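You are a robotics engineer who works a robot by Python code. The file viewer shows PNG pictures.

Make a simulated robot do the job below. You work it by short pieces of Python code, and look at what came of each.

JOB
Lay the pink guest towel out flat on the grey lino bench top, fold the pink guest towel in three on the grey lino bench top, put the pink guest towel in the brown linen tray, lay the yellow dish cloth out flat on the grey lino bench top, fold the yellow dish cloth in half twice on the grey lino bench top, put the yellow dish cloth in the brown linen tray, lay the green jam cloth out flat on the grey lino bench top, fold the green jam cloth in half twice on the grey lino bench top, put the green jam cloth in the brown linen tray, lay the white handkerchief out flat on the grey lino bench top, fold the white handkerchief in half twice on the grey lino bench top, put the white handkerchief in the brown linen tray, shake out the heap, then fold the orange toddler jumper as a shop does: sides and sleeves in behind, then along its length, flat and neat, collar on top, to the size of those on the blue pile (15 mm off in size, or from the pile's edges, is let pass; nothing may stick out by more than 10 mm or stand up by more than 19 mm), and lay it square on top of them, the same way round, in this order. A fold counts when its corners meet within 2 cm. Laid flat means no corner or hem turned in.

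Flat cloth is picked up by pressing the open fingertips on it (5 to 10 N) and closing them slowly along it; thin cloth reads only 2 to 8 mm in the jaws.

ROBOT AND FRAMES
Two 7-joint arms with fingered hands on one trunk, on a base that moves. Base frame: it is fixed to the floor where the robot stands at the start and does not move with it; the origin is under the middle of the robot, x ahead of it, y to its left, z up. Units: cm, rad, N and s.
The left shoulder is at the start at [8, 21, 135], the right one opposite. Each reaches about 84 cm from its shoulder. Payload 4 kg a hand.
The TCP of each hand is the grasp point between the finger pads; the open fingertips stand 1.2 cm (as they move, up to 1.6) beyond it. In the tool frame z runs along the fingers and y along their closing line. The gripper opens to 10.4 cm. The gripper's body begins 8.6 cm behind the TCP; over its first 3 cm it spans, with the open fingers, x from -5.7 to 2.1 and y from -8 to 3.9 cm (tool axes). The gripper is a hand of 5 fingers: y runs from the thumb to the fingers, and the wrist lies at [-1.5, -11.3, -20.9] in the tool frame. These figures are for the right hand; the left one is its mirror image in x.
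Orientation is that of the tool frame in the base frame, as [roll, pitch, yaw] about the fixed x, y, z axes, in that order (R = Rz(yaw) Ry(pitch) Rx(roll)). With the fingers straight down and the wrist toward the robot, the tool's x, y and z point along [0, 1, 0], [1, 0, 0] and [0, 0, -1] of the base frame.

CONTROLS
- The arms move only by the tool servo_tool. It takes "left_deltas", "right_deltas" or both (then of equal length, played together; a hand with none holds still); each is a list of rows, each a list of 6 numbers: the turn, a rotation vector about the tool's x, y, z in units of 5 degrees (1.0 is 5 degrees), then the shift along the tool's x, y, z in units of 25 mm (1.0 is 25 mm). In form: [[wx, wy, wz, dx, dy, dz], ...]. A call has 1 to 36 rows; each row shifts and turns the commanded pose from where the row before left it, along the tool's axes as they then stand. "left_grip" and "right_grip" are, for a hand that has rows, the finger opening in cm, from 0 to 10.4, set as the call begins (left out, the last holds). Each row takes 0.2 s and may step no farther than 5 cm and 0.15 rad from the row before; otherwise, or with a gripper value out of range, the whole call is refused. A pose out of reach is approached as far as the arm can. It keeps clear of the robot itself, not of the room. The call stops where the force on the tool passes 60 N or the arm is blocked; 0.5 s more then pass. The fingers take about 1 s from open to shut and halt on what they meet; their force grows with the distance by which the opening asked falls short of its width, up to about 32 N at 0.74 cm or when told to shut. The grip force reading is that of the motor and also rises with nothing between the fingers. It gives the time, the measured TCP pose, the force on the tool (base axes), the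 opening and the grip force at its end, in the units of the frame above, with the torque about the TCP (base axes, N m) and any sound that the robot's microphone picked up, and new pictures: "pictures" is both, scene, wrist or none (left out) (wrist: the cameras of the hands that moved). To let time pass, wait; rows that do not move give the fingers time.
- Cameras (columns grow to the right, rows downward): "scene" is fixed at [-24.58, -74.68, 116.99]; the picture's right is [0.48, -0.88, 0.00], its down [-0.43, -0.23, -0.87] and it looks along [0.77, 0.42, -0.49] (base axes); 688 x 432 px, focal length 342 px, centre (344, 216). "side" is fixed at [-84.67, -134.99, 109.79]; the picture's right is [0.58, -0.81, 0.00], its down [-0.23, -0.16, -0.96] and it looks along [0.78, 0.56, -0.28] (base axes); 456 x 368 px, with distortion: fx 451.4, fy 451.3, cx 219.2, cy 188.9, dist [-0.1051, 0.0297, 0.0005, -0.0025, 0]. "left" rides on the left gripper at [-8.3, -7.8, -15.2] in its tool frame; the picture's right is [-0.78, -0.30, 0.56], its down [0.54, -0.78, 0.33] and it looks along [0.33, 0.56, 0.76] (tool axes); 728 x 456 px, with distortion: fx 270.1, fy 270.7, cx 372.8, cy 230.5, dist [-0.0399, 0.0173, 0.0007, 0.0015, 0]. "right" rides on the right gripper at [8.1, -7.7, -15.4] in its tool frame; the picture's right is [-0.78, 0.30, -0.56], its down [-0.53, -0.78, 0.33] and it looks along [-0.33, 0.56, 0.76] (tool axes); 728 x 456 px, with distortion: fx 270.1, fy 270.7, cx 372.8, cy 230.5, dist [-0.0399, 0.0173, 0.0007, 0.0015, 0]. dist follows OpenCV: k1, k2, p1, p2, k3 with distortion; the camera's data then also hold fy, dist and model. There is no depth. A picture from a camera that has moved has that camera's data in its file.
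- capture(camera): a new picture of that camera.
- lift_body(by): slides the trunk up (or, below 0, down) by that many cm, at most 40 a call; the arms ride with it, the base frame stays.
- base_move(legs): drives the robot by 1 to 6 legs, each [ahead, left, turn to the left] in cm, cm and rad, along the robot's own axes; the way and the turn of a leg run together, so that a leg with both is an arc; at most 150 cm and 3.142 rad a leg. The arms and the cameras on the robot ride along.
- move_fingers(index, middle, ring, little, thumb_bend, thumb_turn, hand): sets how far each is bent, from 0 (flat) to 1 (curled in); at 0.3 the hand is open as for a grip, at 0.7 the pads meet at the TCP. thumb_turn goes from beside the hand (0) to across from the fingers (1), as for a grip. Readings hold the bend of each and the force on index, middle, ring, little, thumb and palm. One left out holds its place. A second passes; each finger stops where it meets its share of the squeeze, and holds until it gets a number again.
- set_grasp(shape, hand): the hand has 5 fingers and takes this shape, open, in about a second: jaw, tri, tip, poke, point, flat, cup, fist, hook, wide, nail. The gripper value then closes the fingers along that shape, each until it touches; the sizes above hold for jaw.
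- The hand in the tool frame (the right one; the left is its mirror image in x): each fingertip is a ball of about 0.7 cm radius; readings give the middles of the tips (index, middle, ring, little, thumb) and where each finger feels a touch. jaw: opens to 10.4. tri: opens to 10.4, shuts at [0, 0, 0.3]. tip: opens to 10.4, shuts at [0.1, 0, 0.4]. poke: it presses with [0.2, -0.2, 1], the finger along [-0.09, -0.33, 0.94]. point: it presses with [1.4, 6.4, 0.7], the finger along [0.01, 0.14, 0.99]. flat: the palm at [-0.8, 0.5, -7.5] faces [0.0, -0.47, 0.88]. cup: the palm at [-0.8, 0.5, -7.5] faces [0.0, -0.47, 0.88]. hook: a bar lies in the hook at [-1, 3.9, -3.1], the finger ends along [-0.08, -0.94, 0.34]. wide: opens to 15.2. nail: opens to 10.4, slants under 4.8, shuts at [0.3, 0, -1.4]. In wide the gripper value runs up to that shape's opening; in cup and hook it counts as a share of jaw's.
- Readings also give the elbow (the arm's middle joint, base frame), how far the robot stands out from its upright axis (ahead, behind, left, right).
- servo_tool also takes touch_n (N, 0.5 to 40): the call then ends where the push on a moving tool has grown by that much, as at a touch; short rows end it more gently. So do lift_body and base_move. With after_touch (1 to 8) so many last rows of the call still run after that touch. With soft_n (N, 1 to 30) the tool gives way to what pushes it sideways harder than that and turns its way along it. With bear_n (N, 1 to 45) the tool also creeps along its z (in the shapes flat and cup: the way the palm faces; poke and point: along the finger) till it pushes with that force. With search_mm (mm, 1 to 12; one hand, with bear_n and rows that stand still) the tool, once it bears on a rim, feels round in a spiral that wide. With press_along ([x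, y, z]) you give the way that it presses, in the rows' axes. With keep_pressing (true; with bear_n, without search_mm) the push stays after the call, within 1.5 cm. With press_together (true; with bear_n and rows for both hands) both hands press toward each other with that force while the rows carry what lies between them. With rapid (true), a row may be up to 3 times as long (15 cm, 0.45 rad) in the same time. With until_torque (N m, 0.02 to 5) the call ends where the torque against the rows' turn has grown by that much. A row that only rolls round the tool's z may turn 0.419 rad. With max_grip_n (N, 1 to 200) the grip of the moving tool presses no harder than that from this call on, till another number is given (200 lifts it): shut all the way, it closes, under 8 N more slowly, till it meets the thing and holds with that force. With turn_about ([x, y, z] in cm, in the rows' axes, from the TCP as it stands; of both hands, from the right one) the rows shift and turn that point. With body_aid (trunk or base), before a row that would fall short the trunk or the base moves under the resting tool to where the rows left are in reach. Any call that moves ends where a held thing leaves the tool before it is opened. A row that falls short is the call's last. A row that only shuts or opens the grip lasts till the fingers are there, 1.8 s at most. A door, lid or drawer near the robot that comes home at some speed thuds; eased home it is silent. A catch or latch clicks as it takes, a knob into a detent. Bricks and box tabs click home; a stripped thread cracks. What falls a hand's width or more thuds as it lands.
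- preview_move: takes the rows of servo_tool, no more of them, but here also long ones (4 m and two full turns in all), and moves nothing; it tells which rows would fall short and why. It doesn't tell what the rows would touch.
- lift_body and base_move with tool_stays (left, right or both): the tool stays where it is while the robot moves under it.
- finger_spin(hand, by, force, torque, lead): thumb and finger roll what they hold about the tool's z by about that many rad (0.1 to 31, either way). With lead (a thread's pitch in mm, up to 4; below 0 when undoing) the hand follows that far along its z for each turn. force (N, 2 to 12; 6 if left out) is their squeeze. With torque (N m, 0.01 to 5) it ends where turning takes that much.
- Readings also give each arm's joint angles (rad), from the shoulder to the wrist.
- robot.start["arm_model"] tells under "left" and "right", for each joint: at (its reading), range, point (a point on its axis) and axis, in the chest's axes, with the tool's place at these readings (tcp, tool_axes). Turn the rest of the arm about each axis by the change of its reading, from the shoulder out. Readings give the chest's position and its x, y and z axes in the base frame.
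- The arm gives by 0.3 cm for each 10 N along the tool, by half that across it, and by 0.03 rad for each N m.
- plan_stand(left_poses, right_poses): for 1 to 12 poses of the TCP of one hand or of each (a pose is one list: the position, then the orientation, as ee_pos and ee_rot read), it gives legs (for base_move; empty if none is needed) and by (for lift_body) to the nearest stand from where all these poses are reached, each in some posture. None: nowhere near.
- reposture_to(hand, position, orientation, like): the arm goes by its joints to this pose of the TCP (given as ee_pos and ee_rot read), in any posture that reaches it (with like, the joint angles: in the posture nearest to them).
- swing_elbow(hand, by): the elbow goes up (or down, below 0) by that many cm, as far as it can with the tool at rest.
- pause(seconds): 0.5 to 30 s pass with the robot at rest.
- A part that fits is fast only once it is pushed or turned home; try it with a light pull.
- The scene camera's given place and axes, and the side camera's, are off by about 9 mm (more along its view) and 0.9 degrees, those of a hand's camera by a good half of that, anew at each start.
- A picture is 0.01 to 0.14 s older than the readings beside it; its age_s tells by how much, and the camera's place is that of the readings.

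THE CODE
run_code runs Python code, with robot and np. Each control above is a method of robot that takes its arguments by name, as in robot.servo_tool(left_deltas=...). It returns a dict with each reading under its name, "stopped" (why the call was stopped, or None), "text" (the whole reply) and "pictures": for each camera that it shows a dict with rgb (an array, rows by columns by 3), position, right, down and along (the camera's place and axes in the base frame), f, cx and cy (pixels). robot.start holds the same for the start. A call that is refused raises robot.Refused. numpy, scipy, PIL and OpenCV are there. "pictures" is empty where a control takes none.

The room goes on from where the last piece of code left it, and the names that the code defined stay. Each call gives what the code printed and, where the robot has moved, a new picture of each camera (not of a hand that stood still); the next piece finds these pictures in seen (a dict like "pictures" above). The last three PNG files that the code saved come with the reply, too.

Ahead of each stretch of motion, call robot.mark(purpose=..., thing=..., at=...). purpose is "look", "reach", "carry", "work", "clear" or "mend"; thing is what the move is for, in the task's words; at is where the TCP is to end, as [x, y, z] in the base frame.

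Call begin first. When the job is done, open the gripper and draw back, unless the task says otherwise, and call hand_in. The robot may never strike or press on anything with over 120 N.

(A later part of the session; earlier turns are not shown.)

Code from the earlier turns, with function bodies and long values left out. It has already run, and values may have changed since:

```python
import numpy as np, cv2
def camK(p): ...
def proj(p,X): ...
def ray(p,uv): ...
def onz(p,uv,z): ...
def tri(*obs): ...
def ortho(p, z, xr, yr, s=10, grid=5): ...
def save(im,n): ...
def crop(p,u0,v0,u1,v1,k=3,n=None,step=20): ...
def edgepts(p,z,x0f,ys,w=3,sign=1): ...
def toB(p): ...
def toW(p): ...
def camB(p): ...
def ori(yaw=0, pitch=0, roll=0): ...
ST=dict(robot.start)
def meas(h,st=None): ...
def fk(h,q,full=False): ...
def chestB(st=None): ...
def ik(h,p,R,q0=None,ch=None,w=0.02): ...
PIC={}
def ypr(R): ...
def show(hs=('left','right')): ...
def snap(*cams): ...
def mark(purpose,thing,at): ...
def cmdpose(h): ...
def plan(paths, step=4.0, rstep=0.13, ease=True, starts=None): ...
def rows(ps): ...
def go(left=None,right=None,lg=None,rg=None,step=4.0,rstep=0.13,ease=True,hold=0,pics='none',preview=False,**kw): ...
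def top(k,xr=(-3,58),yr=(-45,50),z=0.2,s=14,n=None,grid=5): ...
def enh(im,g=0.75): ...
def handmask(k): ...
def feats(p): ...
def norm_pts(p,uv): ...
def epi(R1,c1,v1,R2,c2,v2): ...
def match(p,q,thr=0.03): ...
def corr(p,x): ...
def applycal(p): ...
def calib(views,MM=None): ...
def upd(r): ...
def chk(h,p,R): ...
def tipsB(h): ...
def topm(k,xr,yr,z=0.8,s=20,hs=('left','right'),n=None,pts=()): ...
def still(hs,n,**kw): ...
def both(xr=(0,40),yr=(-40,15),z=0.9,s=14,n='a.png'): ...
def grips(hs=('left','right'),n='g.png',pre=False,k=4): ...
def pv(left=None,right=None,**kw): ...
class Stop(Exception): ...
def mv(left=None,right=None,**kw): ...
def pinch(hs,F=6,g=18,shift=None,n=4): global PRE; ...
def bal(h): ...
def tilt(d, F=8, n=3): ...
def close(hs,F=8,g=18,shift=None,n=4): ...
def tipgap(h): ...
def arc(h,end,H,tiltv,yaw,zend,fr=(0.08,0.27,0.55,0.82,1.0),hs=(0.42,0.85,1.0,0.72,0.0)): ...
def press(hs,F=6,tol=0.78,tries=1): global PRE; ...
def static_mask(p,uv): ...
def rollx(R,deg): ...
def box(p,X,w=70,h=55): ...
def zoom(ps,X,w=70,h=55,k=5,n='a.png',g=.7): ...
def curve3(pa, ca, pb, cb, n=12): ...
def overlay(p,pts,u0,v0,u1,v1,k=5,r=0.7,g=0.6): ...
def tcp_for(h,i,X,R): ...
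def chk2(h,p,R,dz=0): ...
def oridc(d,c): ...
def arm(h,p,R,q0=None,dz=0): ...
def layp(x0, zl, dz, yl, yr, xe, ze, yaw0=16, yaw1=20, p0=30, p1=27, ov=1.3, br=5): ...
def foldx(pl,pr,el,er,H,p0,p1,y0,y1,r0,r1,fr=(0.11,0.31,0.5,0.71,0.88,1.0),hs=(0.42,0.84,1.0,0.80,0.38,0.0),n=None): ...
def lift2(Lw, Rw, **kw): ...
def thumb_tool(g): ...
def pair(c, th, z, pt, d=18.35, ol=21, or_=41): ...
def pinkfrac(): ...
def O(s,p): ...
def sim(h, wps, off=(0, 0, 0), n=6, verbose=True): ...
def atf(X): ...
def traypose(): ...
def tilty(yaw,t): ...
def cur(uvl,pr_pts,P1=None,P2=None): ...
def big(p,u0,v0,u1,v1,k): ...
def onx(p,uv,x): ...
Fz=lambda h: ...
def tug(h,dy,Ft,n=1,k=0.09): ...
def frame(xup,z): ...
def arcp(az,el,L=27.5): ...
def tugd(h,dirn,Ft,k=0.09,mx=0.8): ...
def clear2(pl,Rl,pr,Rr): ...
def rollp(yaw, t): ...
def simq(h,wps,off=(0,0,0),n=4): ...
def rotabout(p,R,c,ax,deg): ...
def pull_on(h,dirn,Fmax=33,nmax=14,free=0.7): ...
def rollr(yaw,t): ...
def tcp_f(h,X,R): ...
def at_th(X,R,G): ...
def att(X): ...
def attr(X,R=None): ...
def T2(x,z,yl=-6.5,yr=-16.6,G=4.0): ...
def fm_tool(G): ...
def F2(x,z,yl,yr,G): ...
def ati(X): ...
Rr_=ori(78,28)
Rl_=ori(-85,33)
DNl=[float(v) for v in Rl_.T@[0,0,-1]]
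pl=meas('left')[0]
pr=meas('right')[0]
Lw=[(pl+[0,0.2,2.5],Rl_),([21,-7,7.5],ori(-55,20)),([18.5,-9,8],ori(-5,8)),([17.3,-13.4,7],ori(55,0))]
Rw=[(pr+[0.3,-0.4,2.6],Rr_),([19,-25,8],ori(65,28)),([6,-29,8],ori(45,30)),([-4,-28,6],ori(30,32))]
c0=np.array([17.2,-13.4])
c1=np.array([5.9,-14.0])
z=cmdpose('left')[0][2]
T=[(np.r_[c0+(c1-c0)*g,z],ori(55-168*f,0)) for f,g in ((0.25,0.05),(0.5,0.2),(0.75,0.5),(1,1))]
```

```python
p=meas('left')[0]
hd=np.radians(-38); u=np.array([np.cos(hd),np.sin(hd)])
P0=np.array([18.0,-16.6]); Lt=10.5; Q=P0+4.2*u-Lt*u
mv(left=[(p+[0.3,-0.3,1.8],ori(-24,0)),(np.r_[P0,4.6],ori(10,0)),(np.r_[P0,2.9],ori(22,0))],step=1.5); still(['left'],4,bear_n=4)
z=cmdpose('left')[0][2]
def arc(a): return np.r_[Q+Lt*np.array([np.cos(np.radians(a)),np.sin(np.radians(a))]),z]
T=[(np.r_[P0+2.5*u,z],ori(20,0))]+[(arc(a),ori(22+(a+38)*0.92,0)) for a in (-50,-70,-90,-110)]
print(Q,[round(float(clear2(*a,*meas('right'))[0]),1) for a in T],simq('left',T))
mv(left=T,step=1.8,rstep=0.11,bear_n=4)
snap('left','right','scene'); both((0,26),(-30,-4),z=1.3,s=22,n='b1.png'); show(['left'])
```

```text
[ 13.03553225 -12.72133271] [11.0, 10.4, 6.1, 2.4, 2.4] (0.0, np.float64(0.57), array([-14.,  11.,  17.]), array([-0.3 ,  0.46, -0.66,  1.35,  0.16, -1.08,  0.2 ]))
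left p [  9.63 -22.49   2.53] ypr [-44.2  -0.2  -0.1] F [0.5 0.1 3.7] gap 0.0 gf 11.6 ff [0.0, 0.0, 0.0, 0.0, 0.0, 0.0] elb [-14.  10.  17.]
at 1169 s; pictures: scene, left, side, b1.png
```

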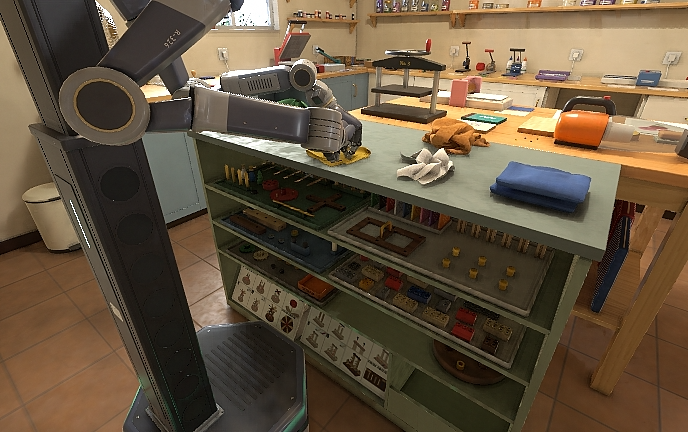

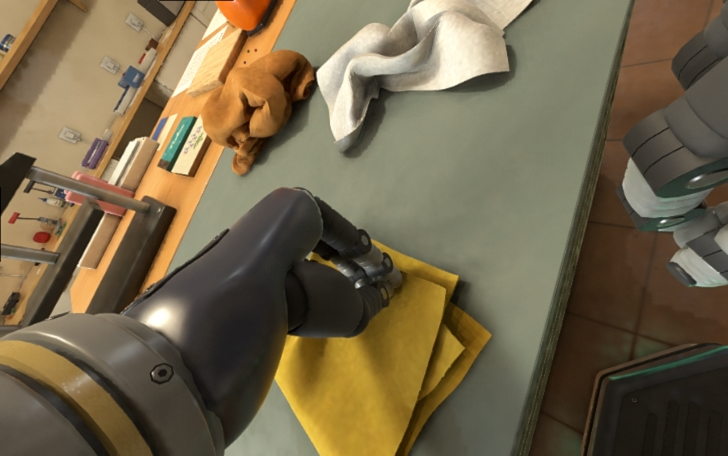

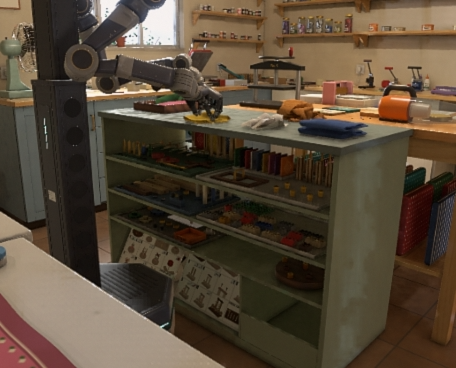

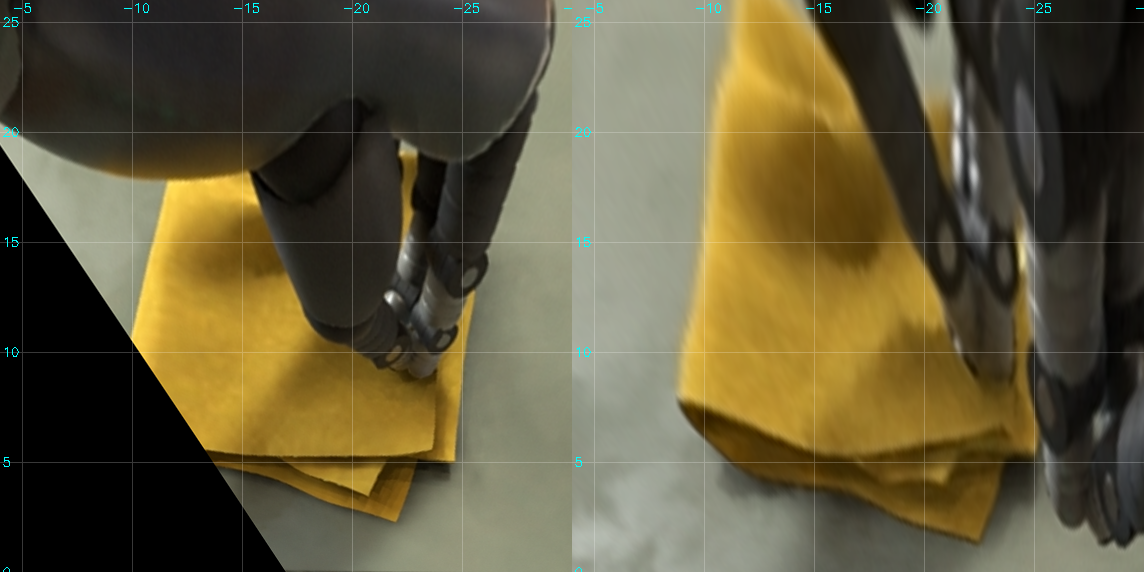

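```python
z=cmdpose('left')[0][2]; Q=np.array([12.6,-13.0]); Lt=10.6
T=[(arc(a),ori(y,0)) for a,y in ((-128,-58),(-148,-73),(-168,-88),(-188,-102))]
T[-1]=(np.array([1.5,-11.0,z]),T[-1][1])
print([round(float(clear2(*a,*meas('right'))[0]),1) for a in T],simq('left',T))
mv(left=T,step=1.8,rstep=0.11,bear_n=4)
snap('left','right','scene'); both((-6,20),(-26,0),z=1.3,s=22,n='b1.png'); show(['left'])
```

```text
[5.1, 6.0, 7.2, 10.2] (0.0, np.float64(0.47), array([-19.,  15.,  15.]), array([ 0.12,  0.28, -0.65,  1.55,  0.78, -1.54, -1.19]))
left p [  1.31 -11.12   2.54] ypr [-101.7    0.1   -0.2] F [-0.2 -0.8  4.7] gap 0.0 gf 11.7 ff [0.0, 0.0, 0.1, 0.0, 0.1, 0.0] elb [-19.  15.  16.]
at 1172 s; pictures: scene, left, side, b1.png
```

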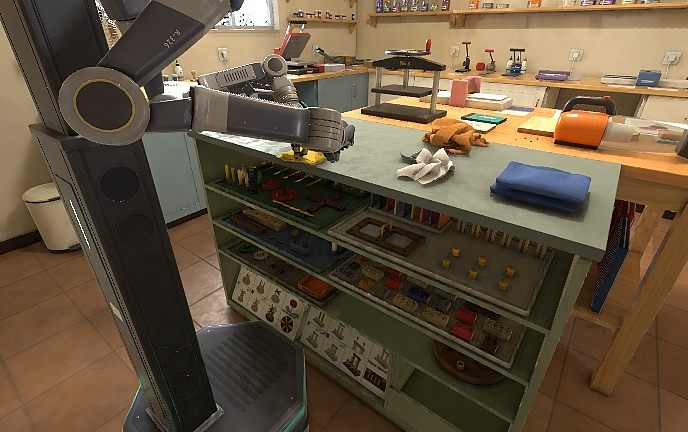

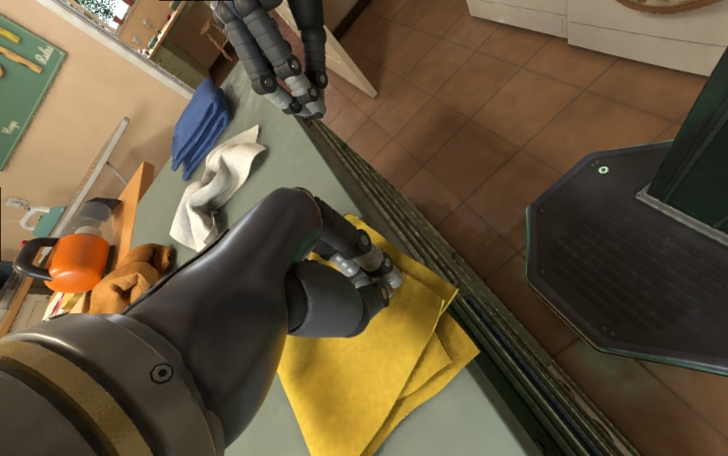

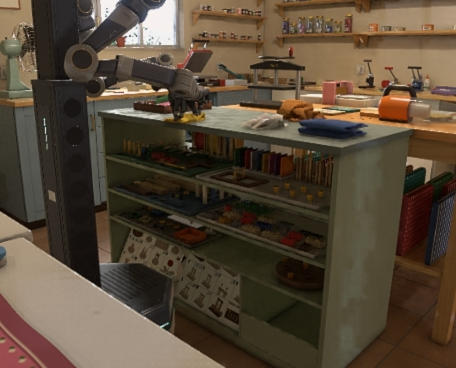

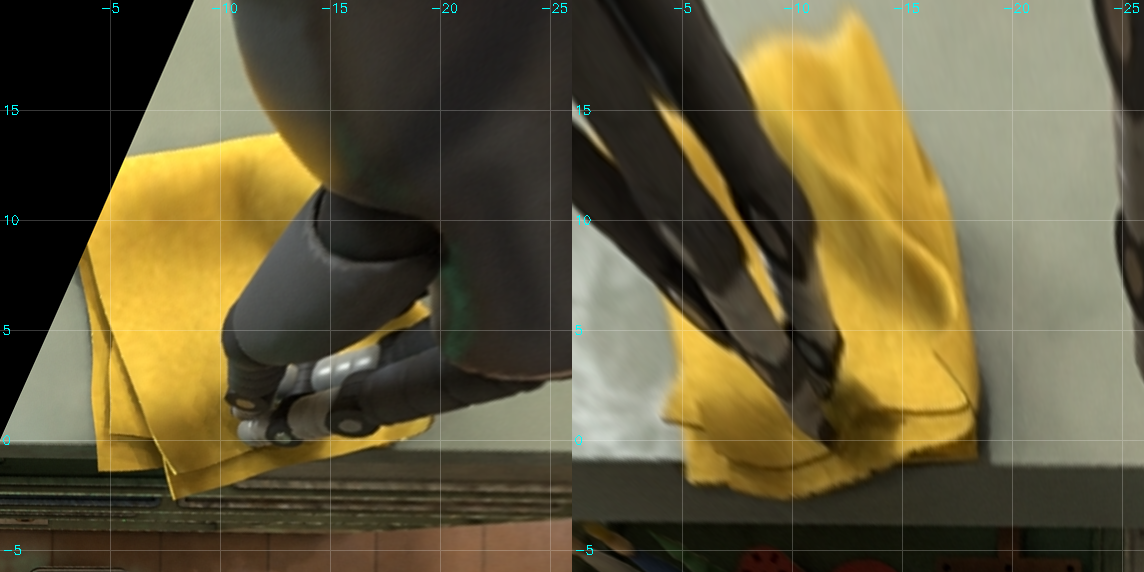

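```python
p=meas('left')[0]; G=4.2
Ol,Or=ori(-34,38),ori(34,38)
Lw=[(p+[0,0.2,2.5],ori(-98,0)),([-1.5,-8,7],ori(-66,18)),(at_th([-6.0,-6.0,2.2],Ol,G),Ol)]
Rw=[([-4,-26,6],ori(31,33)),([-4,-23,5.5],ori(33,36)),(at_th([-5.5,-19.5,2.6],Or,G),Or)]
print([round(float(clear2(*a,*b)[0]),1) for a,b in zip(Lw,Rw)],simq('left',Lw),simq('right',Rw))
lift2(Lw[:1],None,step=2)
mv(left=Lw[1:],right=Rw[1:],lg=G,rg=G,step=3)
snap('left','right','scene')
save(np.hstack([enh(crop(PIC['left'],300,170,510,370,4),0.6),enh(crop(PIC['right'],230,170,440,370,4),0.6)]),'a1.png')
```

```text
[7.8, 8.8, 6.5] (0.0, np.float64(0.26), array([-48.,   2.,  27.]), array([ 0.48, -0.89, -0.31,  1.89,  1.51, -0.72, -2.09])) (0.0, np.float64(0.37), array([-48., -24.,  25.]), array([ 0.21, -0.78,  0.06,  1.92,  1.66, -0.83, -1.92]))
at 1176 s; pictures: scene, right, left, side, a1.png
```

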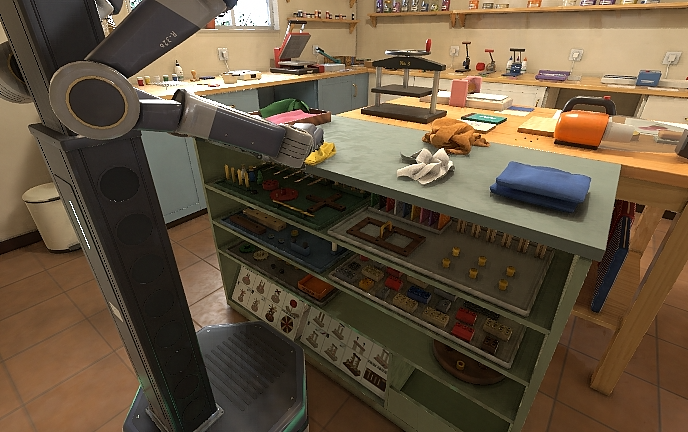

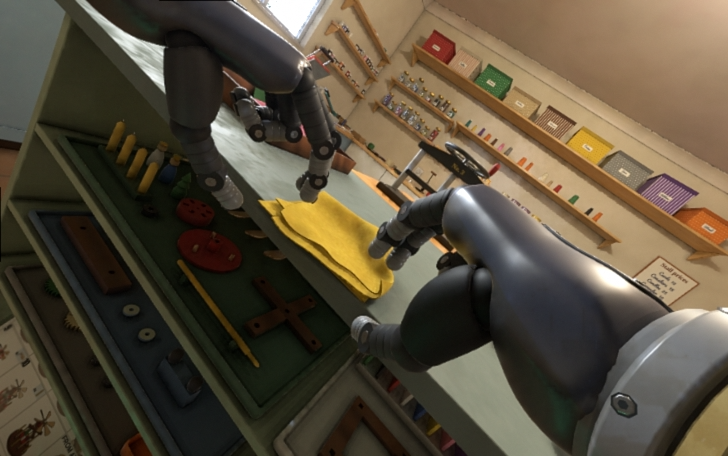

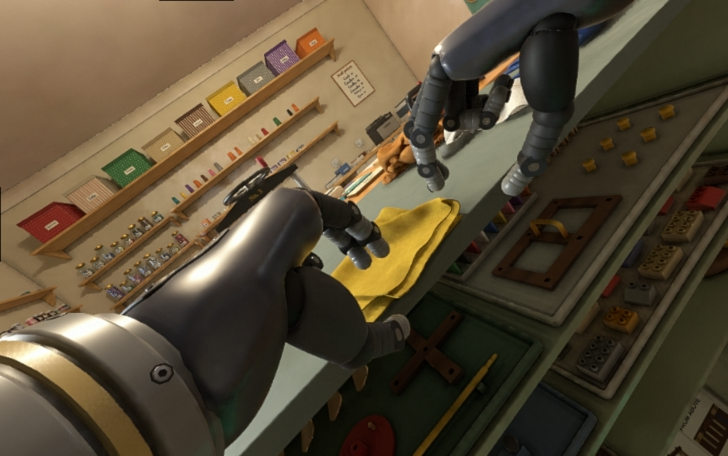

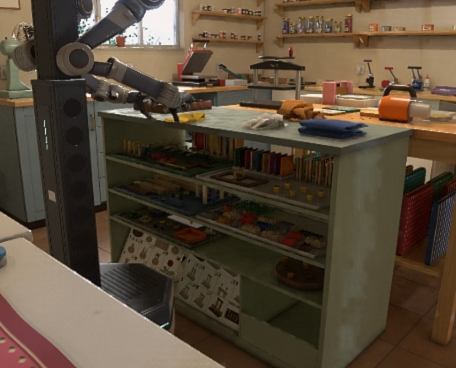

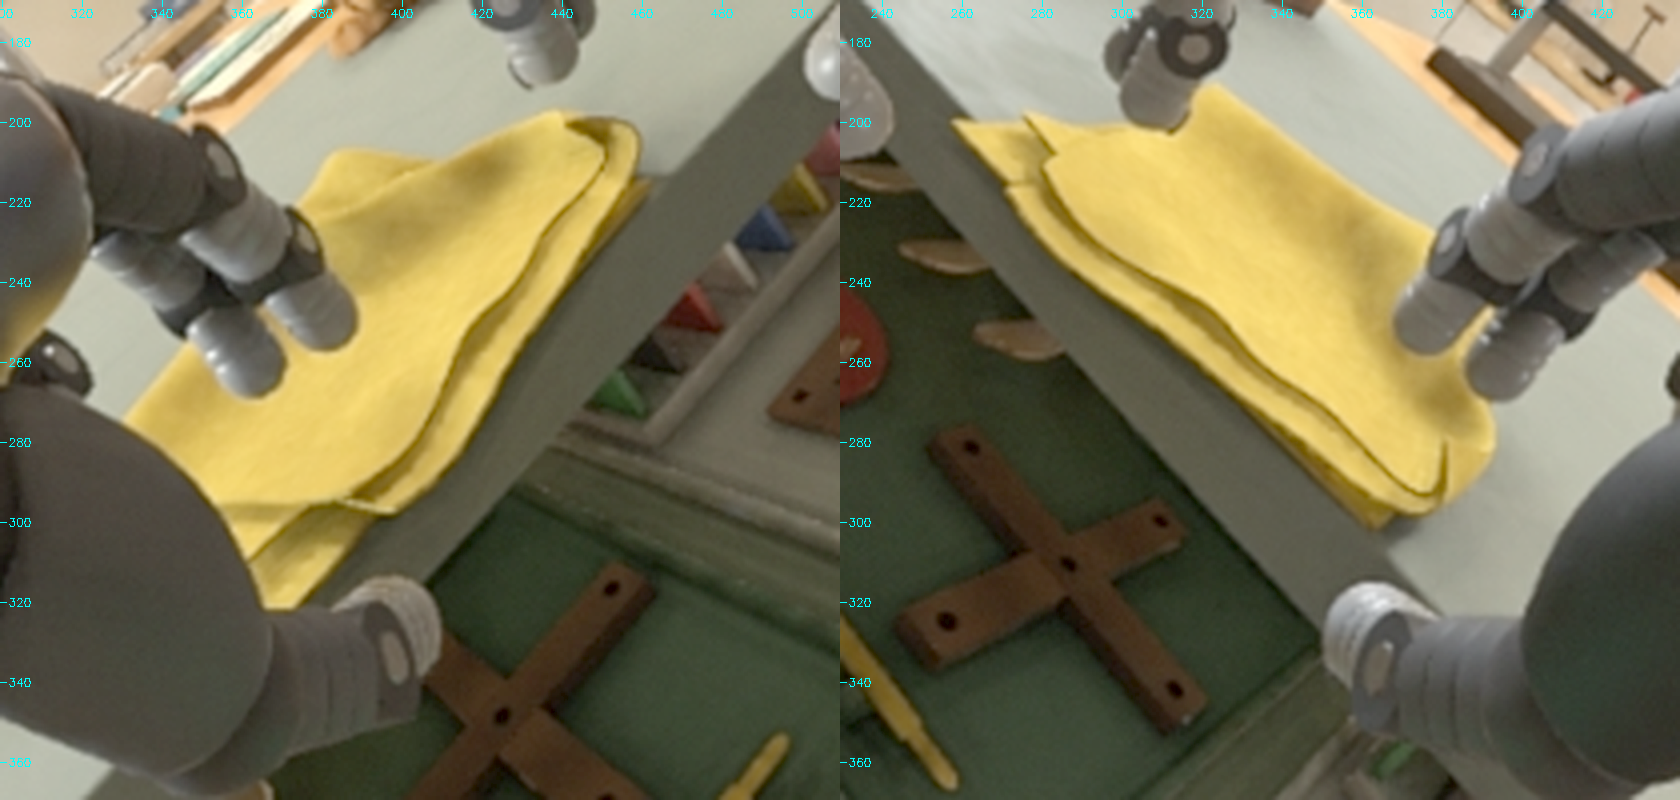

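```python
L,R_=PIC['left'],PIC['right']
print("B'",tri((L,(398,298)),(R_,(271,216))),'B',tri((L,(385,295)),(R_,(281,210))))
print('A',onz(R_,(258,199),0.6),onz(R_,(258,199),0.2),"A'",onz(R_,(276,198),1.5))
print('bot crease',tri((L,(462,215)),(R_,(364,300))),'top roll',tri((L,(459,204)),(R_,(379,296))),tri((L,(451,208)),(R_,(373,293))))
try:
    print(np.round(curve3(L,[(398,298),(408,290),(416,280),(424,262),(440,238),(452,222),(459,207)],R_,[(271,216),(282,232),(300,245),(325,262),(345,280),(362,294),(376,297)],10),1))
except Exception as e: print(e)
```

```text
B' (array([-2.30399748, -7.4208068 ,  1.40654116]), [0.04, 0.04]) B (array([-0.88009065, -6.97983937,  1.73769567]), [0.09, 0.09])
A [-0.32806328 -3.84045881  0.6       ] [ 0.41067006 -3.26719926  0.2       ] A' [ 0.84433769 -4.65693757  1.5       ]
bot crease (array([  0.46945596, -17.95052893,   0.81296356]), [0.06, 0.06]) top roll (array([  0.91219315, -18.64379576,   1.76884597]), [0.17, 0.17]) (array([  1.47250349, -18.04552331,   1.57632246]), [0.07, 0.07])
[[ -1.5  -7.5   0.9]
 [ -1.4  -8.6   0.7]
 [ -3.1  -9.2   1.7]
 [ -1.1 -10.7   0.9]
 [ -0.5 -11.9   0.9]
 [ -0.9 -12.9   1.3]
 [ -0.4 -14.2   1.2]
 [  0.3 -15.8   1. ]
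 [  1.  -17.4   0.9]
 [  0.3 -18.1   1.7]]
at 1176 s; pictures: none, as the robot has not moved
```

```python
Rr_=ori(68,24); Pp=np.array([10.0,-16.0,2.9])
Rw=[([0,-21,8],ori(45,32)),([9,-17.5,7.5],ori(64,25)),(Pp,Rr_)]
Lw=[(at_th([-5.5,-6.5,0.8],Ol,G),Ol),(at_th([-4.8,-6.9,-0.4],Ol,G),Ol),(at_th([-1.7,-8.4,-0.5],Ol,G),Ol)]
L2=[(at_th([-1.55,-8.4,1.0],Ol,G),Ol),(at_th([-1.2,-8.4,2.1],Ol,G),Ol)]; L3=[(at_th([0.6,-8.7,2.3],Ol,G),Ol)]
print([round(float(clear2(*a,*b)[0]),1) for a,b in zip(Lw+L2+L3,Rw+Rw[-1:]*3)],simq('right',Rw))
mark('mend','yellow dish cloth',L3[0][0])
mv(left=Lw,right=Rw,rg=0,step=2,max_grip_n=12)
DNr=[float(v) for v in Rr_.T@[0,0,-1]]
still(['right'],4,bear_n=4,press_along=DNr,keep_pressing=True)
mv(left=L2,step=0.7,hold=1); show()
snap('left','right')
save(np.hstack([enh(crop(PIC['left'],320,200,500,380,4),0.6),enh(crop(PIC['right'],130,100,370,280,4),0.6)]),'a1.png')
```

```text
[9.7, 11.1, 7.1, 6.9, 6.7, 5.0] (0.0, np.float64(0.42), array([-25., -29.,  15.]), array([-0.08,  0.09,  0.26,  1.5 ,  1.03, -1.41, -1.45]))
left p [ 0.41 -9.46  4.23] ypr [-33.9  38.3  -0.1] F [-0.7 -0.1  0. ] gap 4.15 gf 0.0 ff [0.0, 0.1, 0.0, 0.0, 0.0, 0.1] elb [-45.   5.  23.]
right p [ 10.03 -15.8    2.39] ypr [68.  24.2  0.1] F [-0.1  0.7  3.2] gap 0.01 gf 11.8 ff [0.0, 0.1, 0.1, 0.0, 0.0, 0.0] elb [-25. -29.  15.]
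at 1182 s; pictures: scene, right, left, side, a1.png
```

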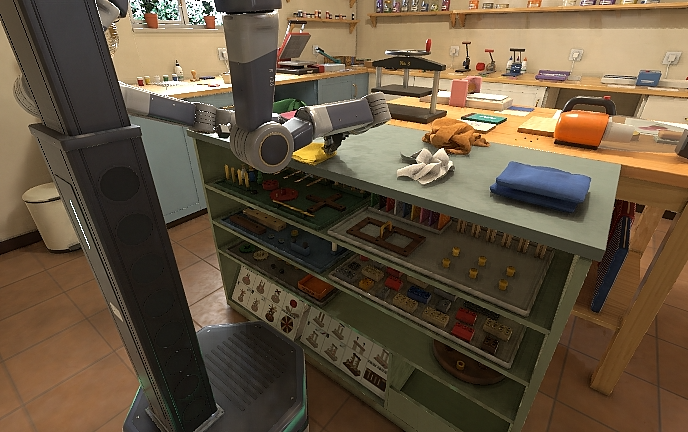

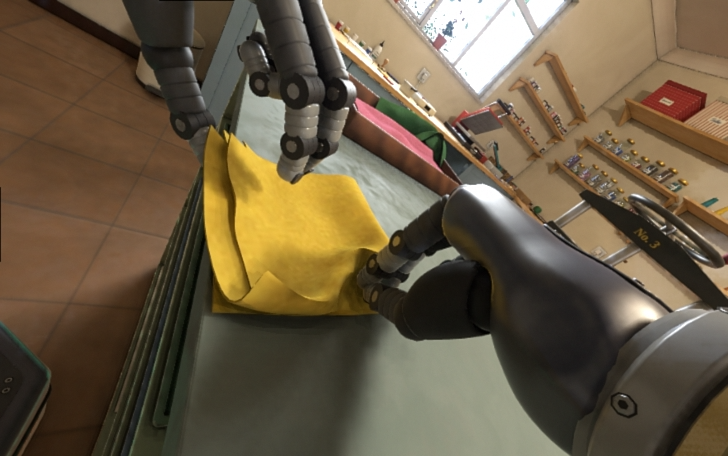

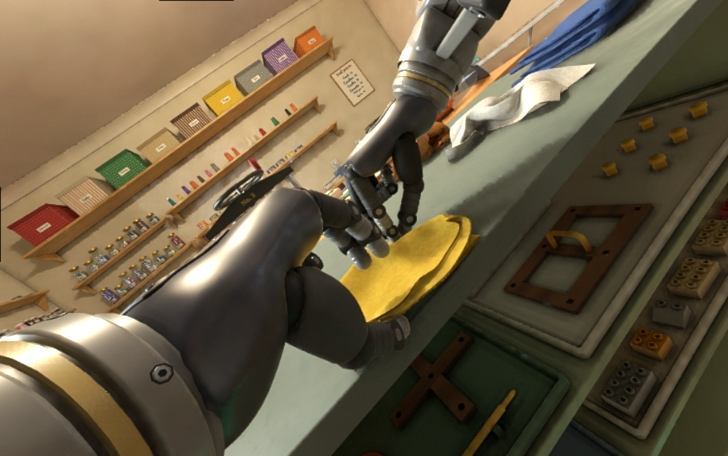

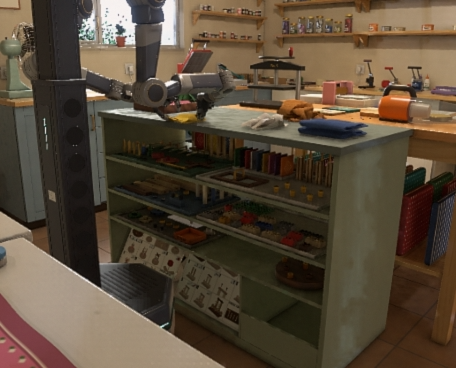

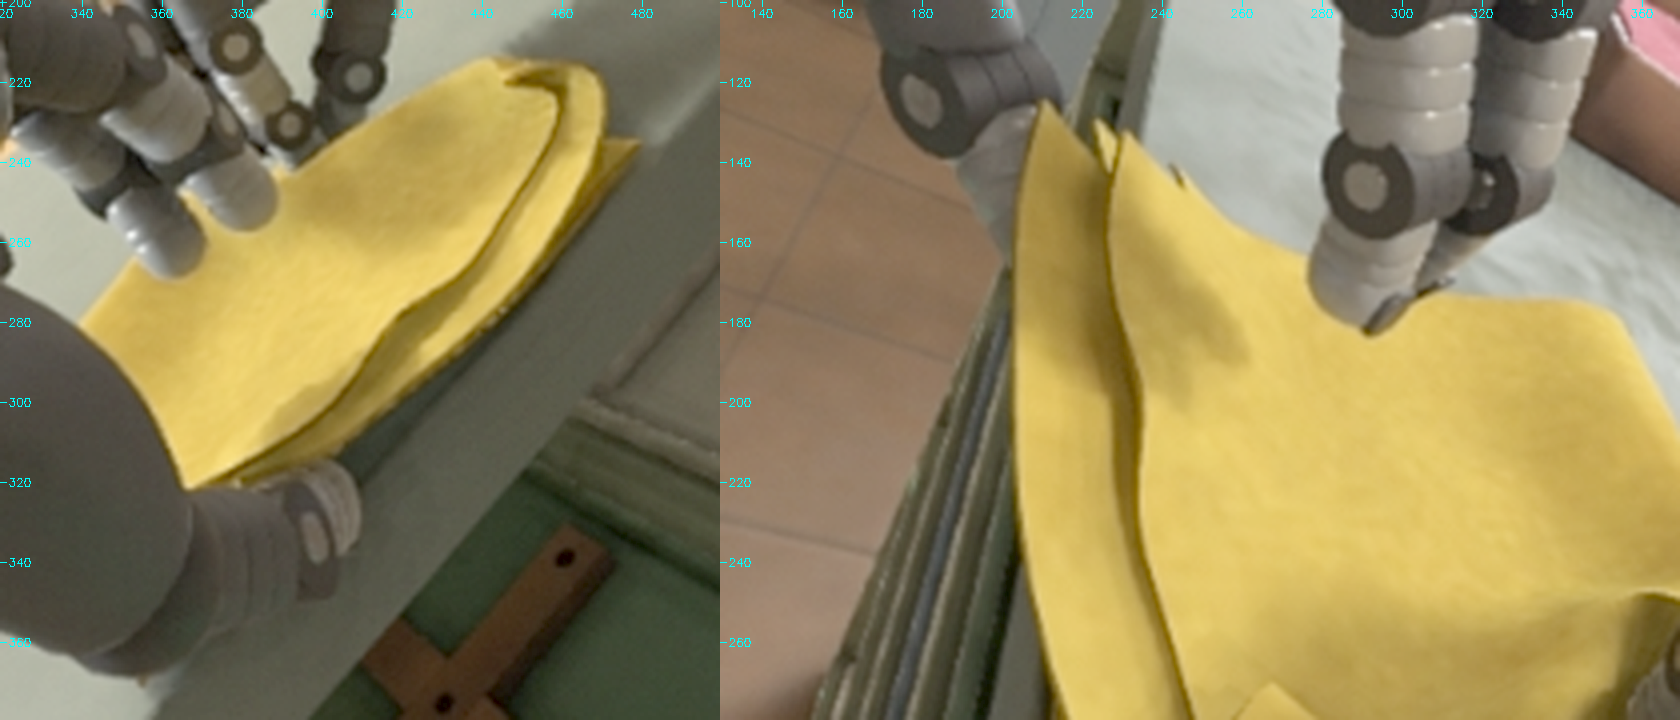

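```python
mv(left=[(at_th([0.9,-8.6,2.35],Ol,G),Ol)],step=0.8,hold=1)
snap('left','right'); a=np.hstack([enh(crop(PIC['left'],320,200,500,380,3),0.6),enh(crop(PIC['right'],170,80,410,260,3),0.6)])
Pl=np.array([1.2,-8.5,2.7])-Ol@np.array([0,-0.75,0.3])
go(left=[(Pl,Ol)],lg=0,step=0.3,ease=False,max_grip_n=9,hold=4)
print(tipgap('left'),ST['left_grasp_force'])
snap('left','right'); save(np.vstack([a,np.hstack([enh(crop(PIC['left'],320,200,500,380,3),0.6),enh(crop(PIC['right'],170,80,410,260,3),0.6)])]),'a1.png')
```

```text
[1.6, 1.7] 9.1
at 1186 s; pictures: scene, left, side, a1.png
```

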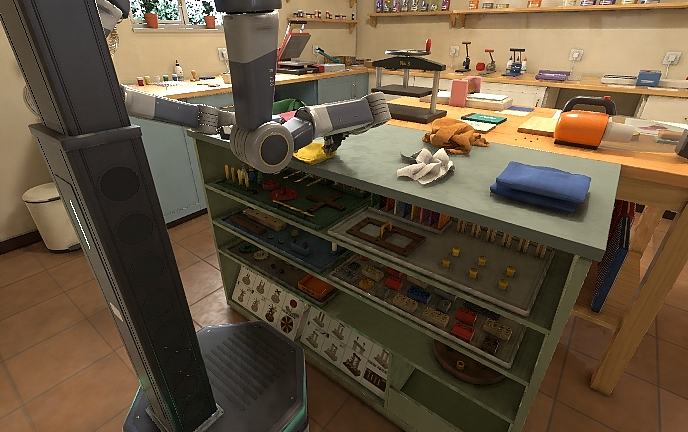

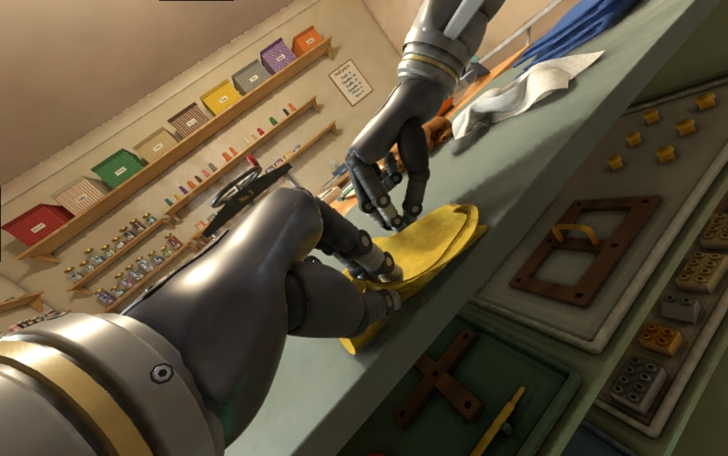

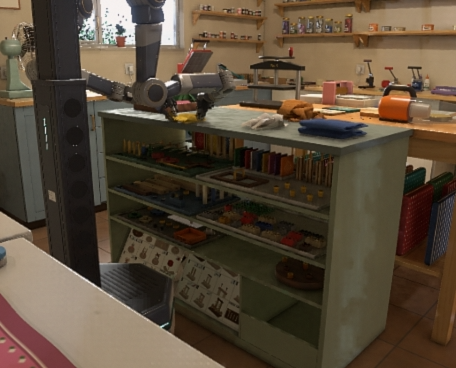

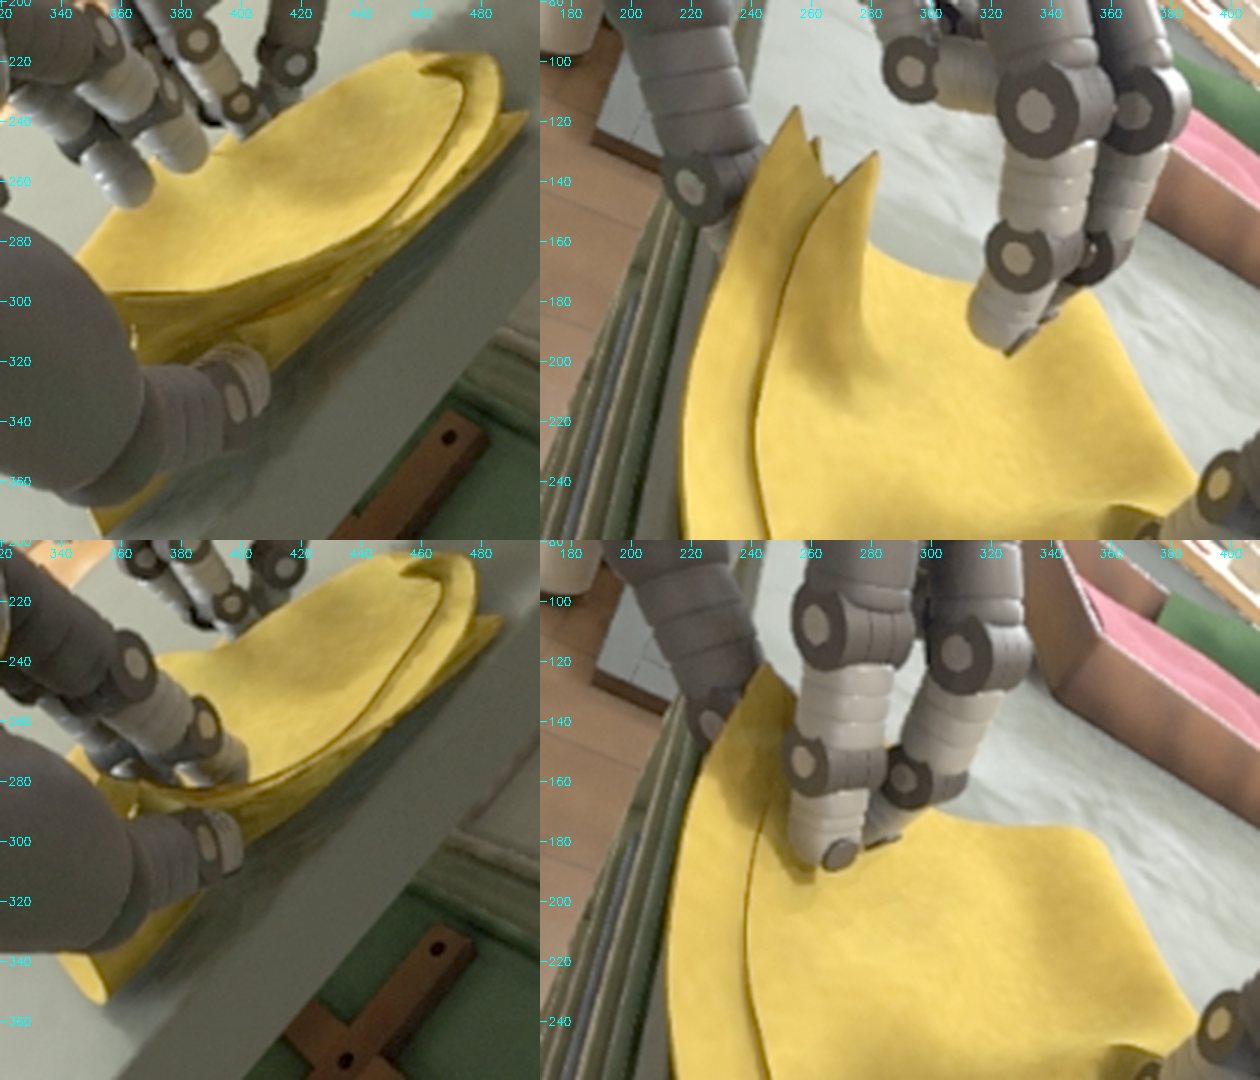

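```python
pr=meas('right')[0]; pl=meas('left')[0]
Lw=[(pl+[0.3,0.2,1.0],ori(-34,37)),([4.5,-7.8,8],ori(-30,30)),([10,-7,11.5],ori(-24,20))]
Rw=[(pr+[0,-1.5,2.2],Rr_),([7.5,-23,7],ori(64,26)),([3.8,-21,6],ori(62,28))]
print([round(float(clear2(*a,*b)[0]),1) for a,b in zip(Lw,Rw)],simq('right',Rw),simq('left',Lw))
lift2(Lw,Rw,step=2,hold=1); print(tipgap('left'))
snap('left','right','scene'); both((-4,28),(-24,2),z=0.9,s=20,n='b1.png')
```

```text
[6.7, 9.3, 10.1] (0.0, np.float64(0.38), array([-32., -29.,  15.]), array([-0.04, -0.14,  0.41,  1.76,  1.18, -1.49, -1.46])) (0.0, np.float64(0.33), array([-34.,  -8.,  25.]), array([ 1.29, -0.82, -1.18,  2.  ,  0.02, -0.91, -0.98]))
!! left off by 2.64 | ['left hand out of reach, approached as far as the arm can: row 9 (row 9: joint 1, 5 at its end (1 is at the shoulder); short by 1.8 cm and 0.052 rad)']
!! right off by 0.61 | ['left hand out of reach, approached as far as the arm can: row 9 (row 9: joint 1, 5 at its end (1 is at the shoulder); short by 1.8 cm and 0.052 rad)']
[1.5, 1.7]
at 1190 s; pictures: scene, right, left, side, b1.png
```

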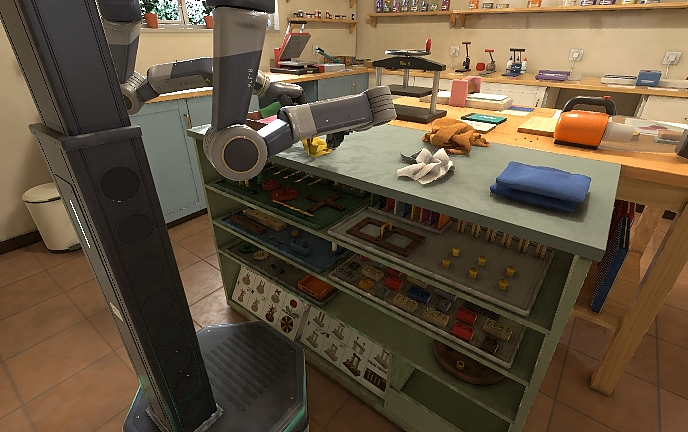

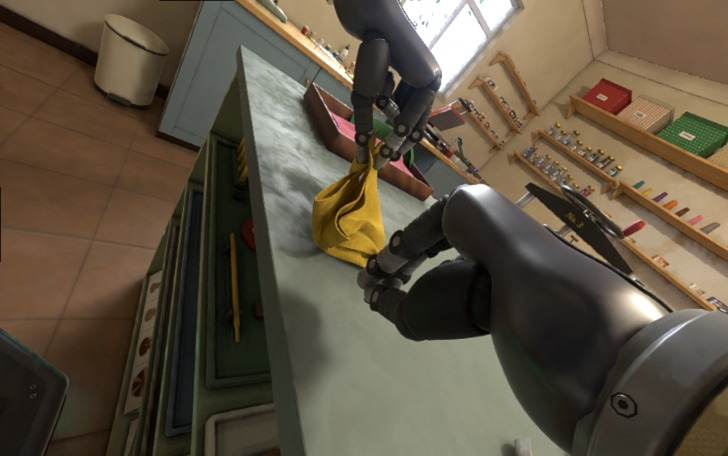

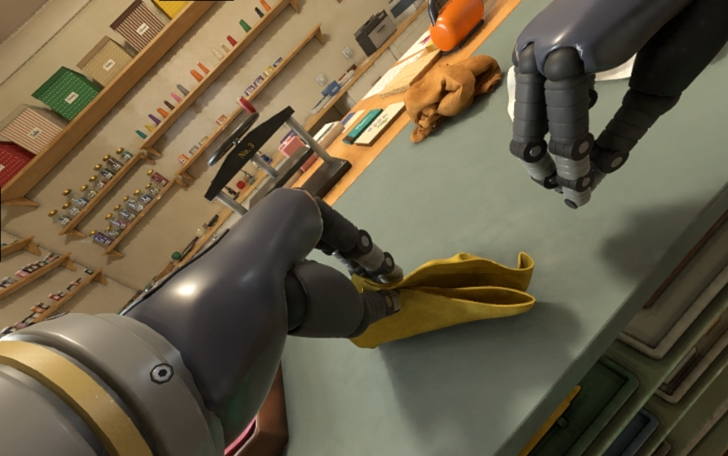

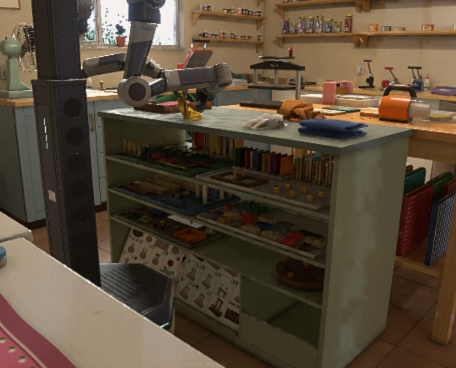

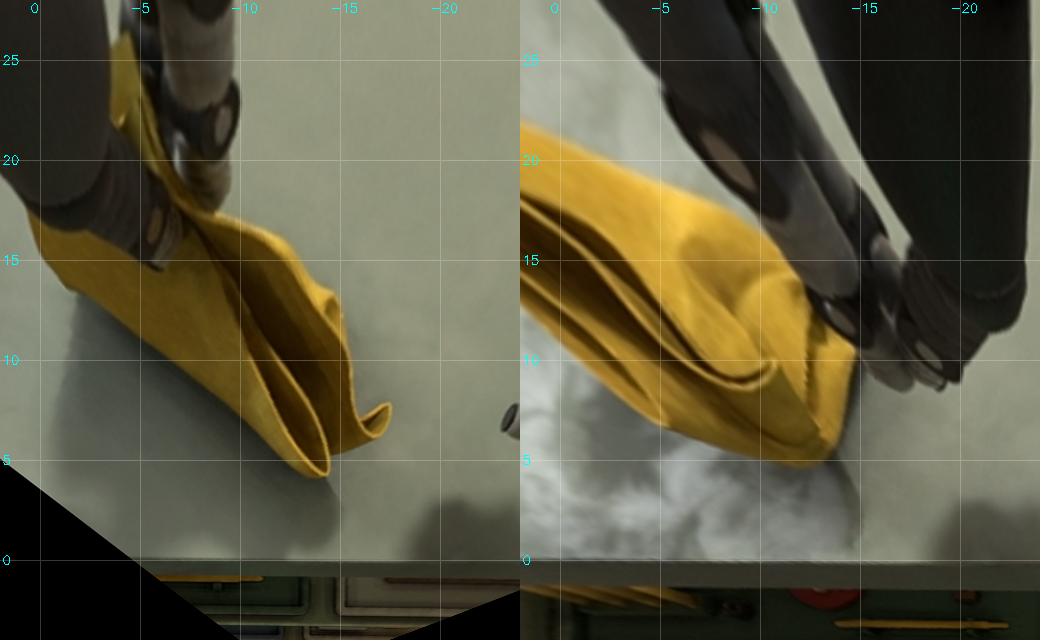

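```python
show()
save(np.hstack([enh(crop(PIC['left'],330,230,550,370,4),0.6),enh(crop(PIC['right'],295,130,435,270,4),0.6)]),'a1.png')
snap('side'); save(np.hstack([enh(crop(PIC['right'],340,125,410,195,10,step=10),0.6),enh(crop(PIC['side'],165,80,215,130,14,step=10),0.7)]),'b1.png')
```

```text
left p [ 7.83 -7.34 10.04] ypr [-25.6  23.4   0.1] F [-0.1  0.1  0.3] gap 0.0 gf 8.8 ff [0.1, 0.1, 0.1, 0.0, 0.0, 0.0] elb [-24.  27.  18.]
right p [  4.01 -21.5    6.29] ypr [62.3 27.6  0.3] F [-0.1  0.2  0.5] gap 0.01 gf 11.9 ff [0.0, 0.0, 0.1, 0.0, 0.1, 0.0] elb [-31. -29.  15.]
at 1190 s; pictures: a1.png, b1.png
```

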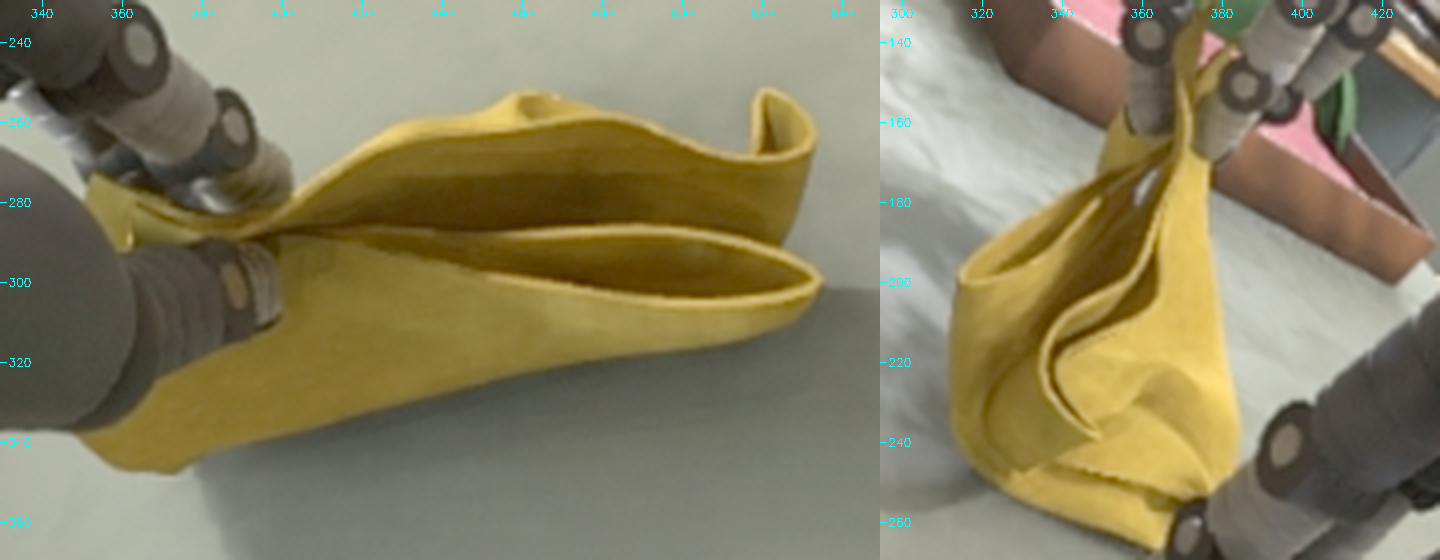

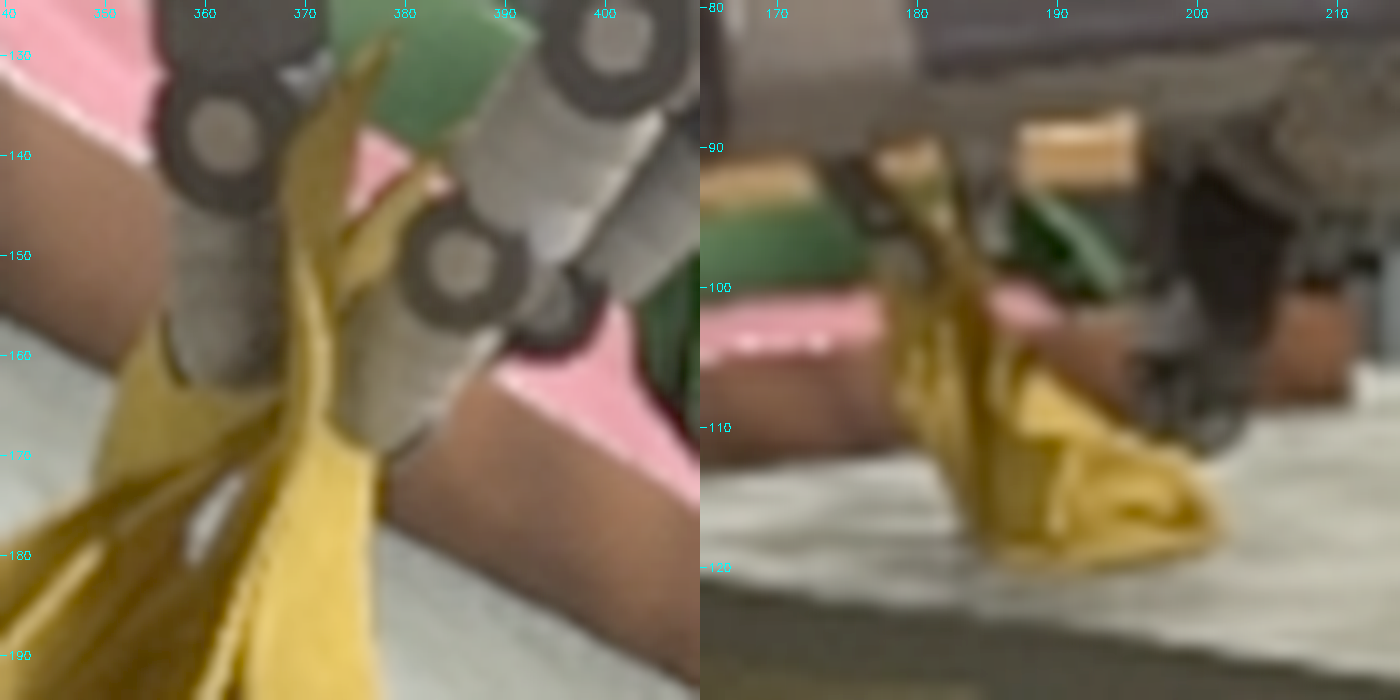

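```python
mv(left=[([4.5,-7.9,7.5],ori(-30,30)),([1.8,-8.6,4.2],ori(-34,37)),([0.9,-8.8,3.1],Ol)],step=1.6,hold=1)
th=tipsB('left')[4]; print(th.round(1))
G=3.6
go(left=[(at_th(th+[-0.2,0.1,0],Ol,G),Ol)],lg=G,step=0.45,ease=False,hold=1)
lift2([(at_th(th+[-1.0,0.2,0.1],Ol,G),Ol)],None,step=0.6,hold=2); print(tipsB('left')[4].round(1))
snap('left','right','scene')
save(np.hstack([enh(crop(PIC['left'],320,200,520,380,4),0.6),enh(crop(PIC['right'],230,140,410,320,4),0.6)]),'a1.png')
```

```text
[ 0.5 -8.5  2.2]
[-0.7 -8.1  2.2]
at 1195 s; pictures: scene, left, side, a1.png
```

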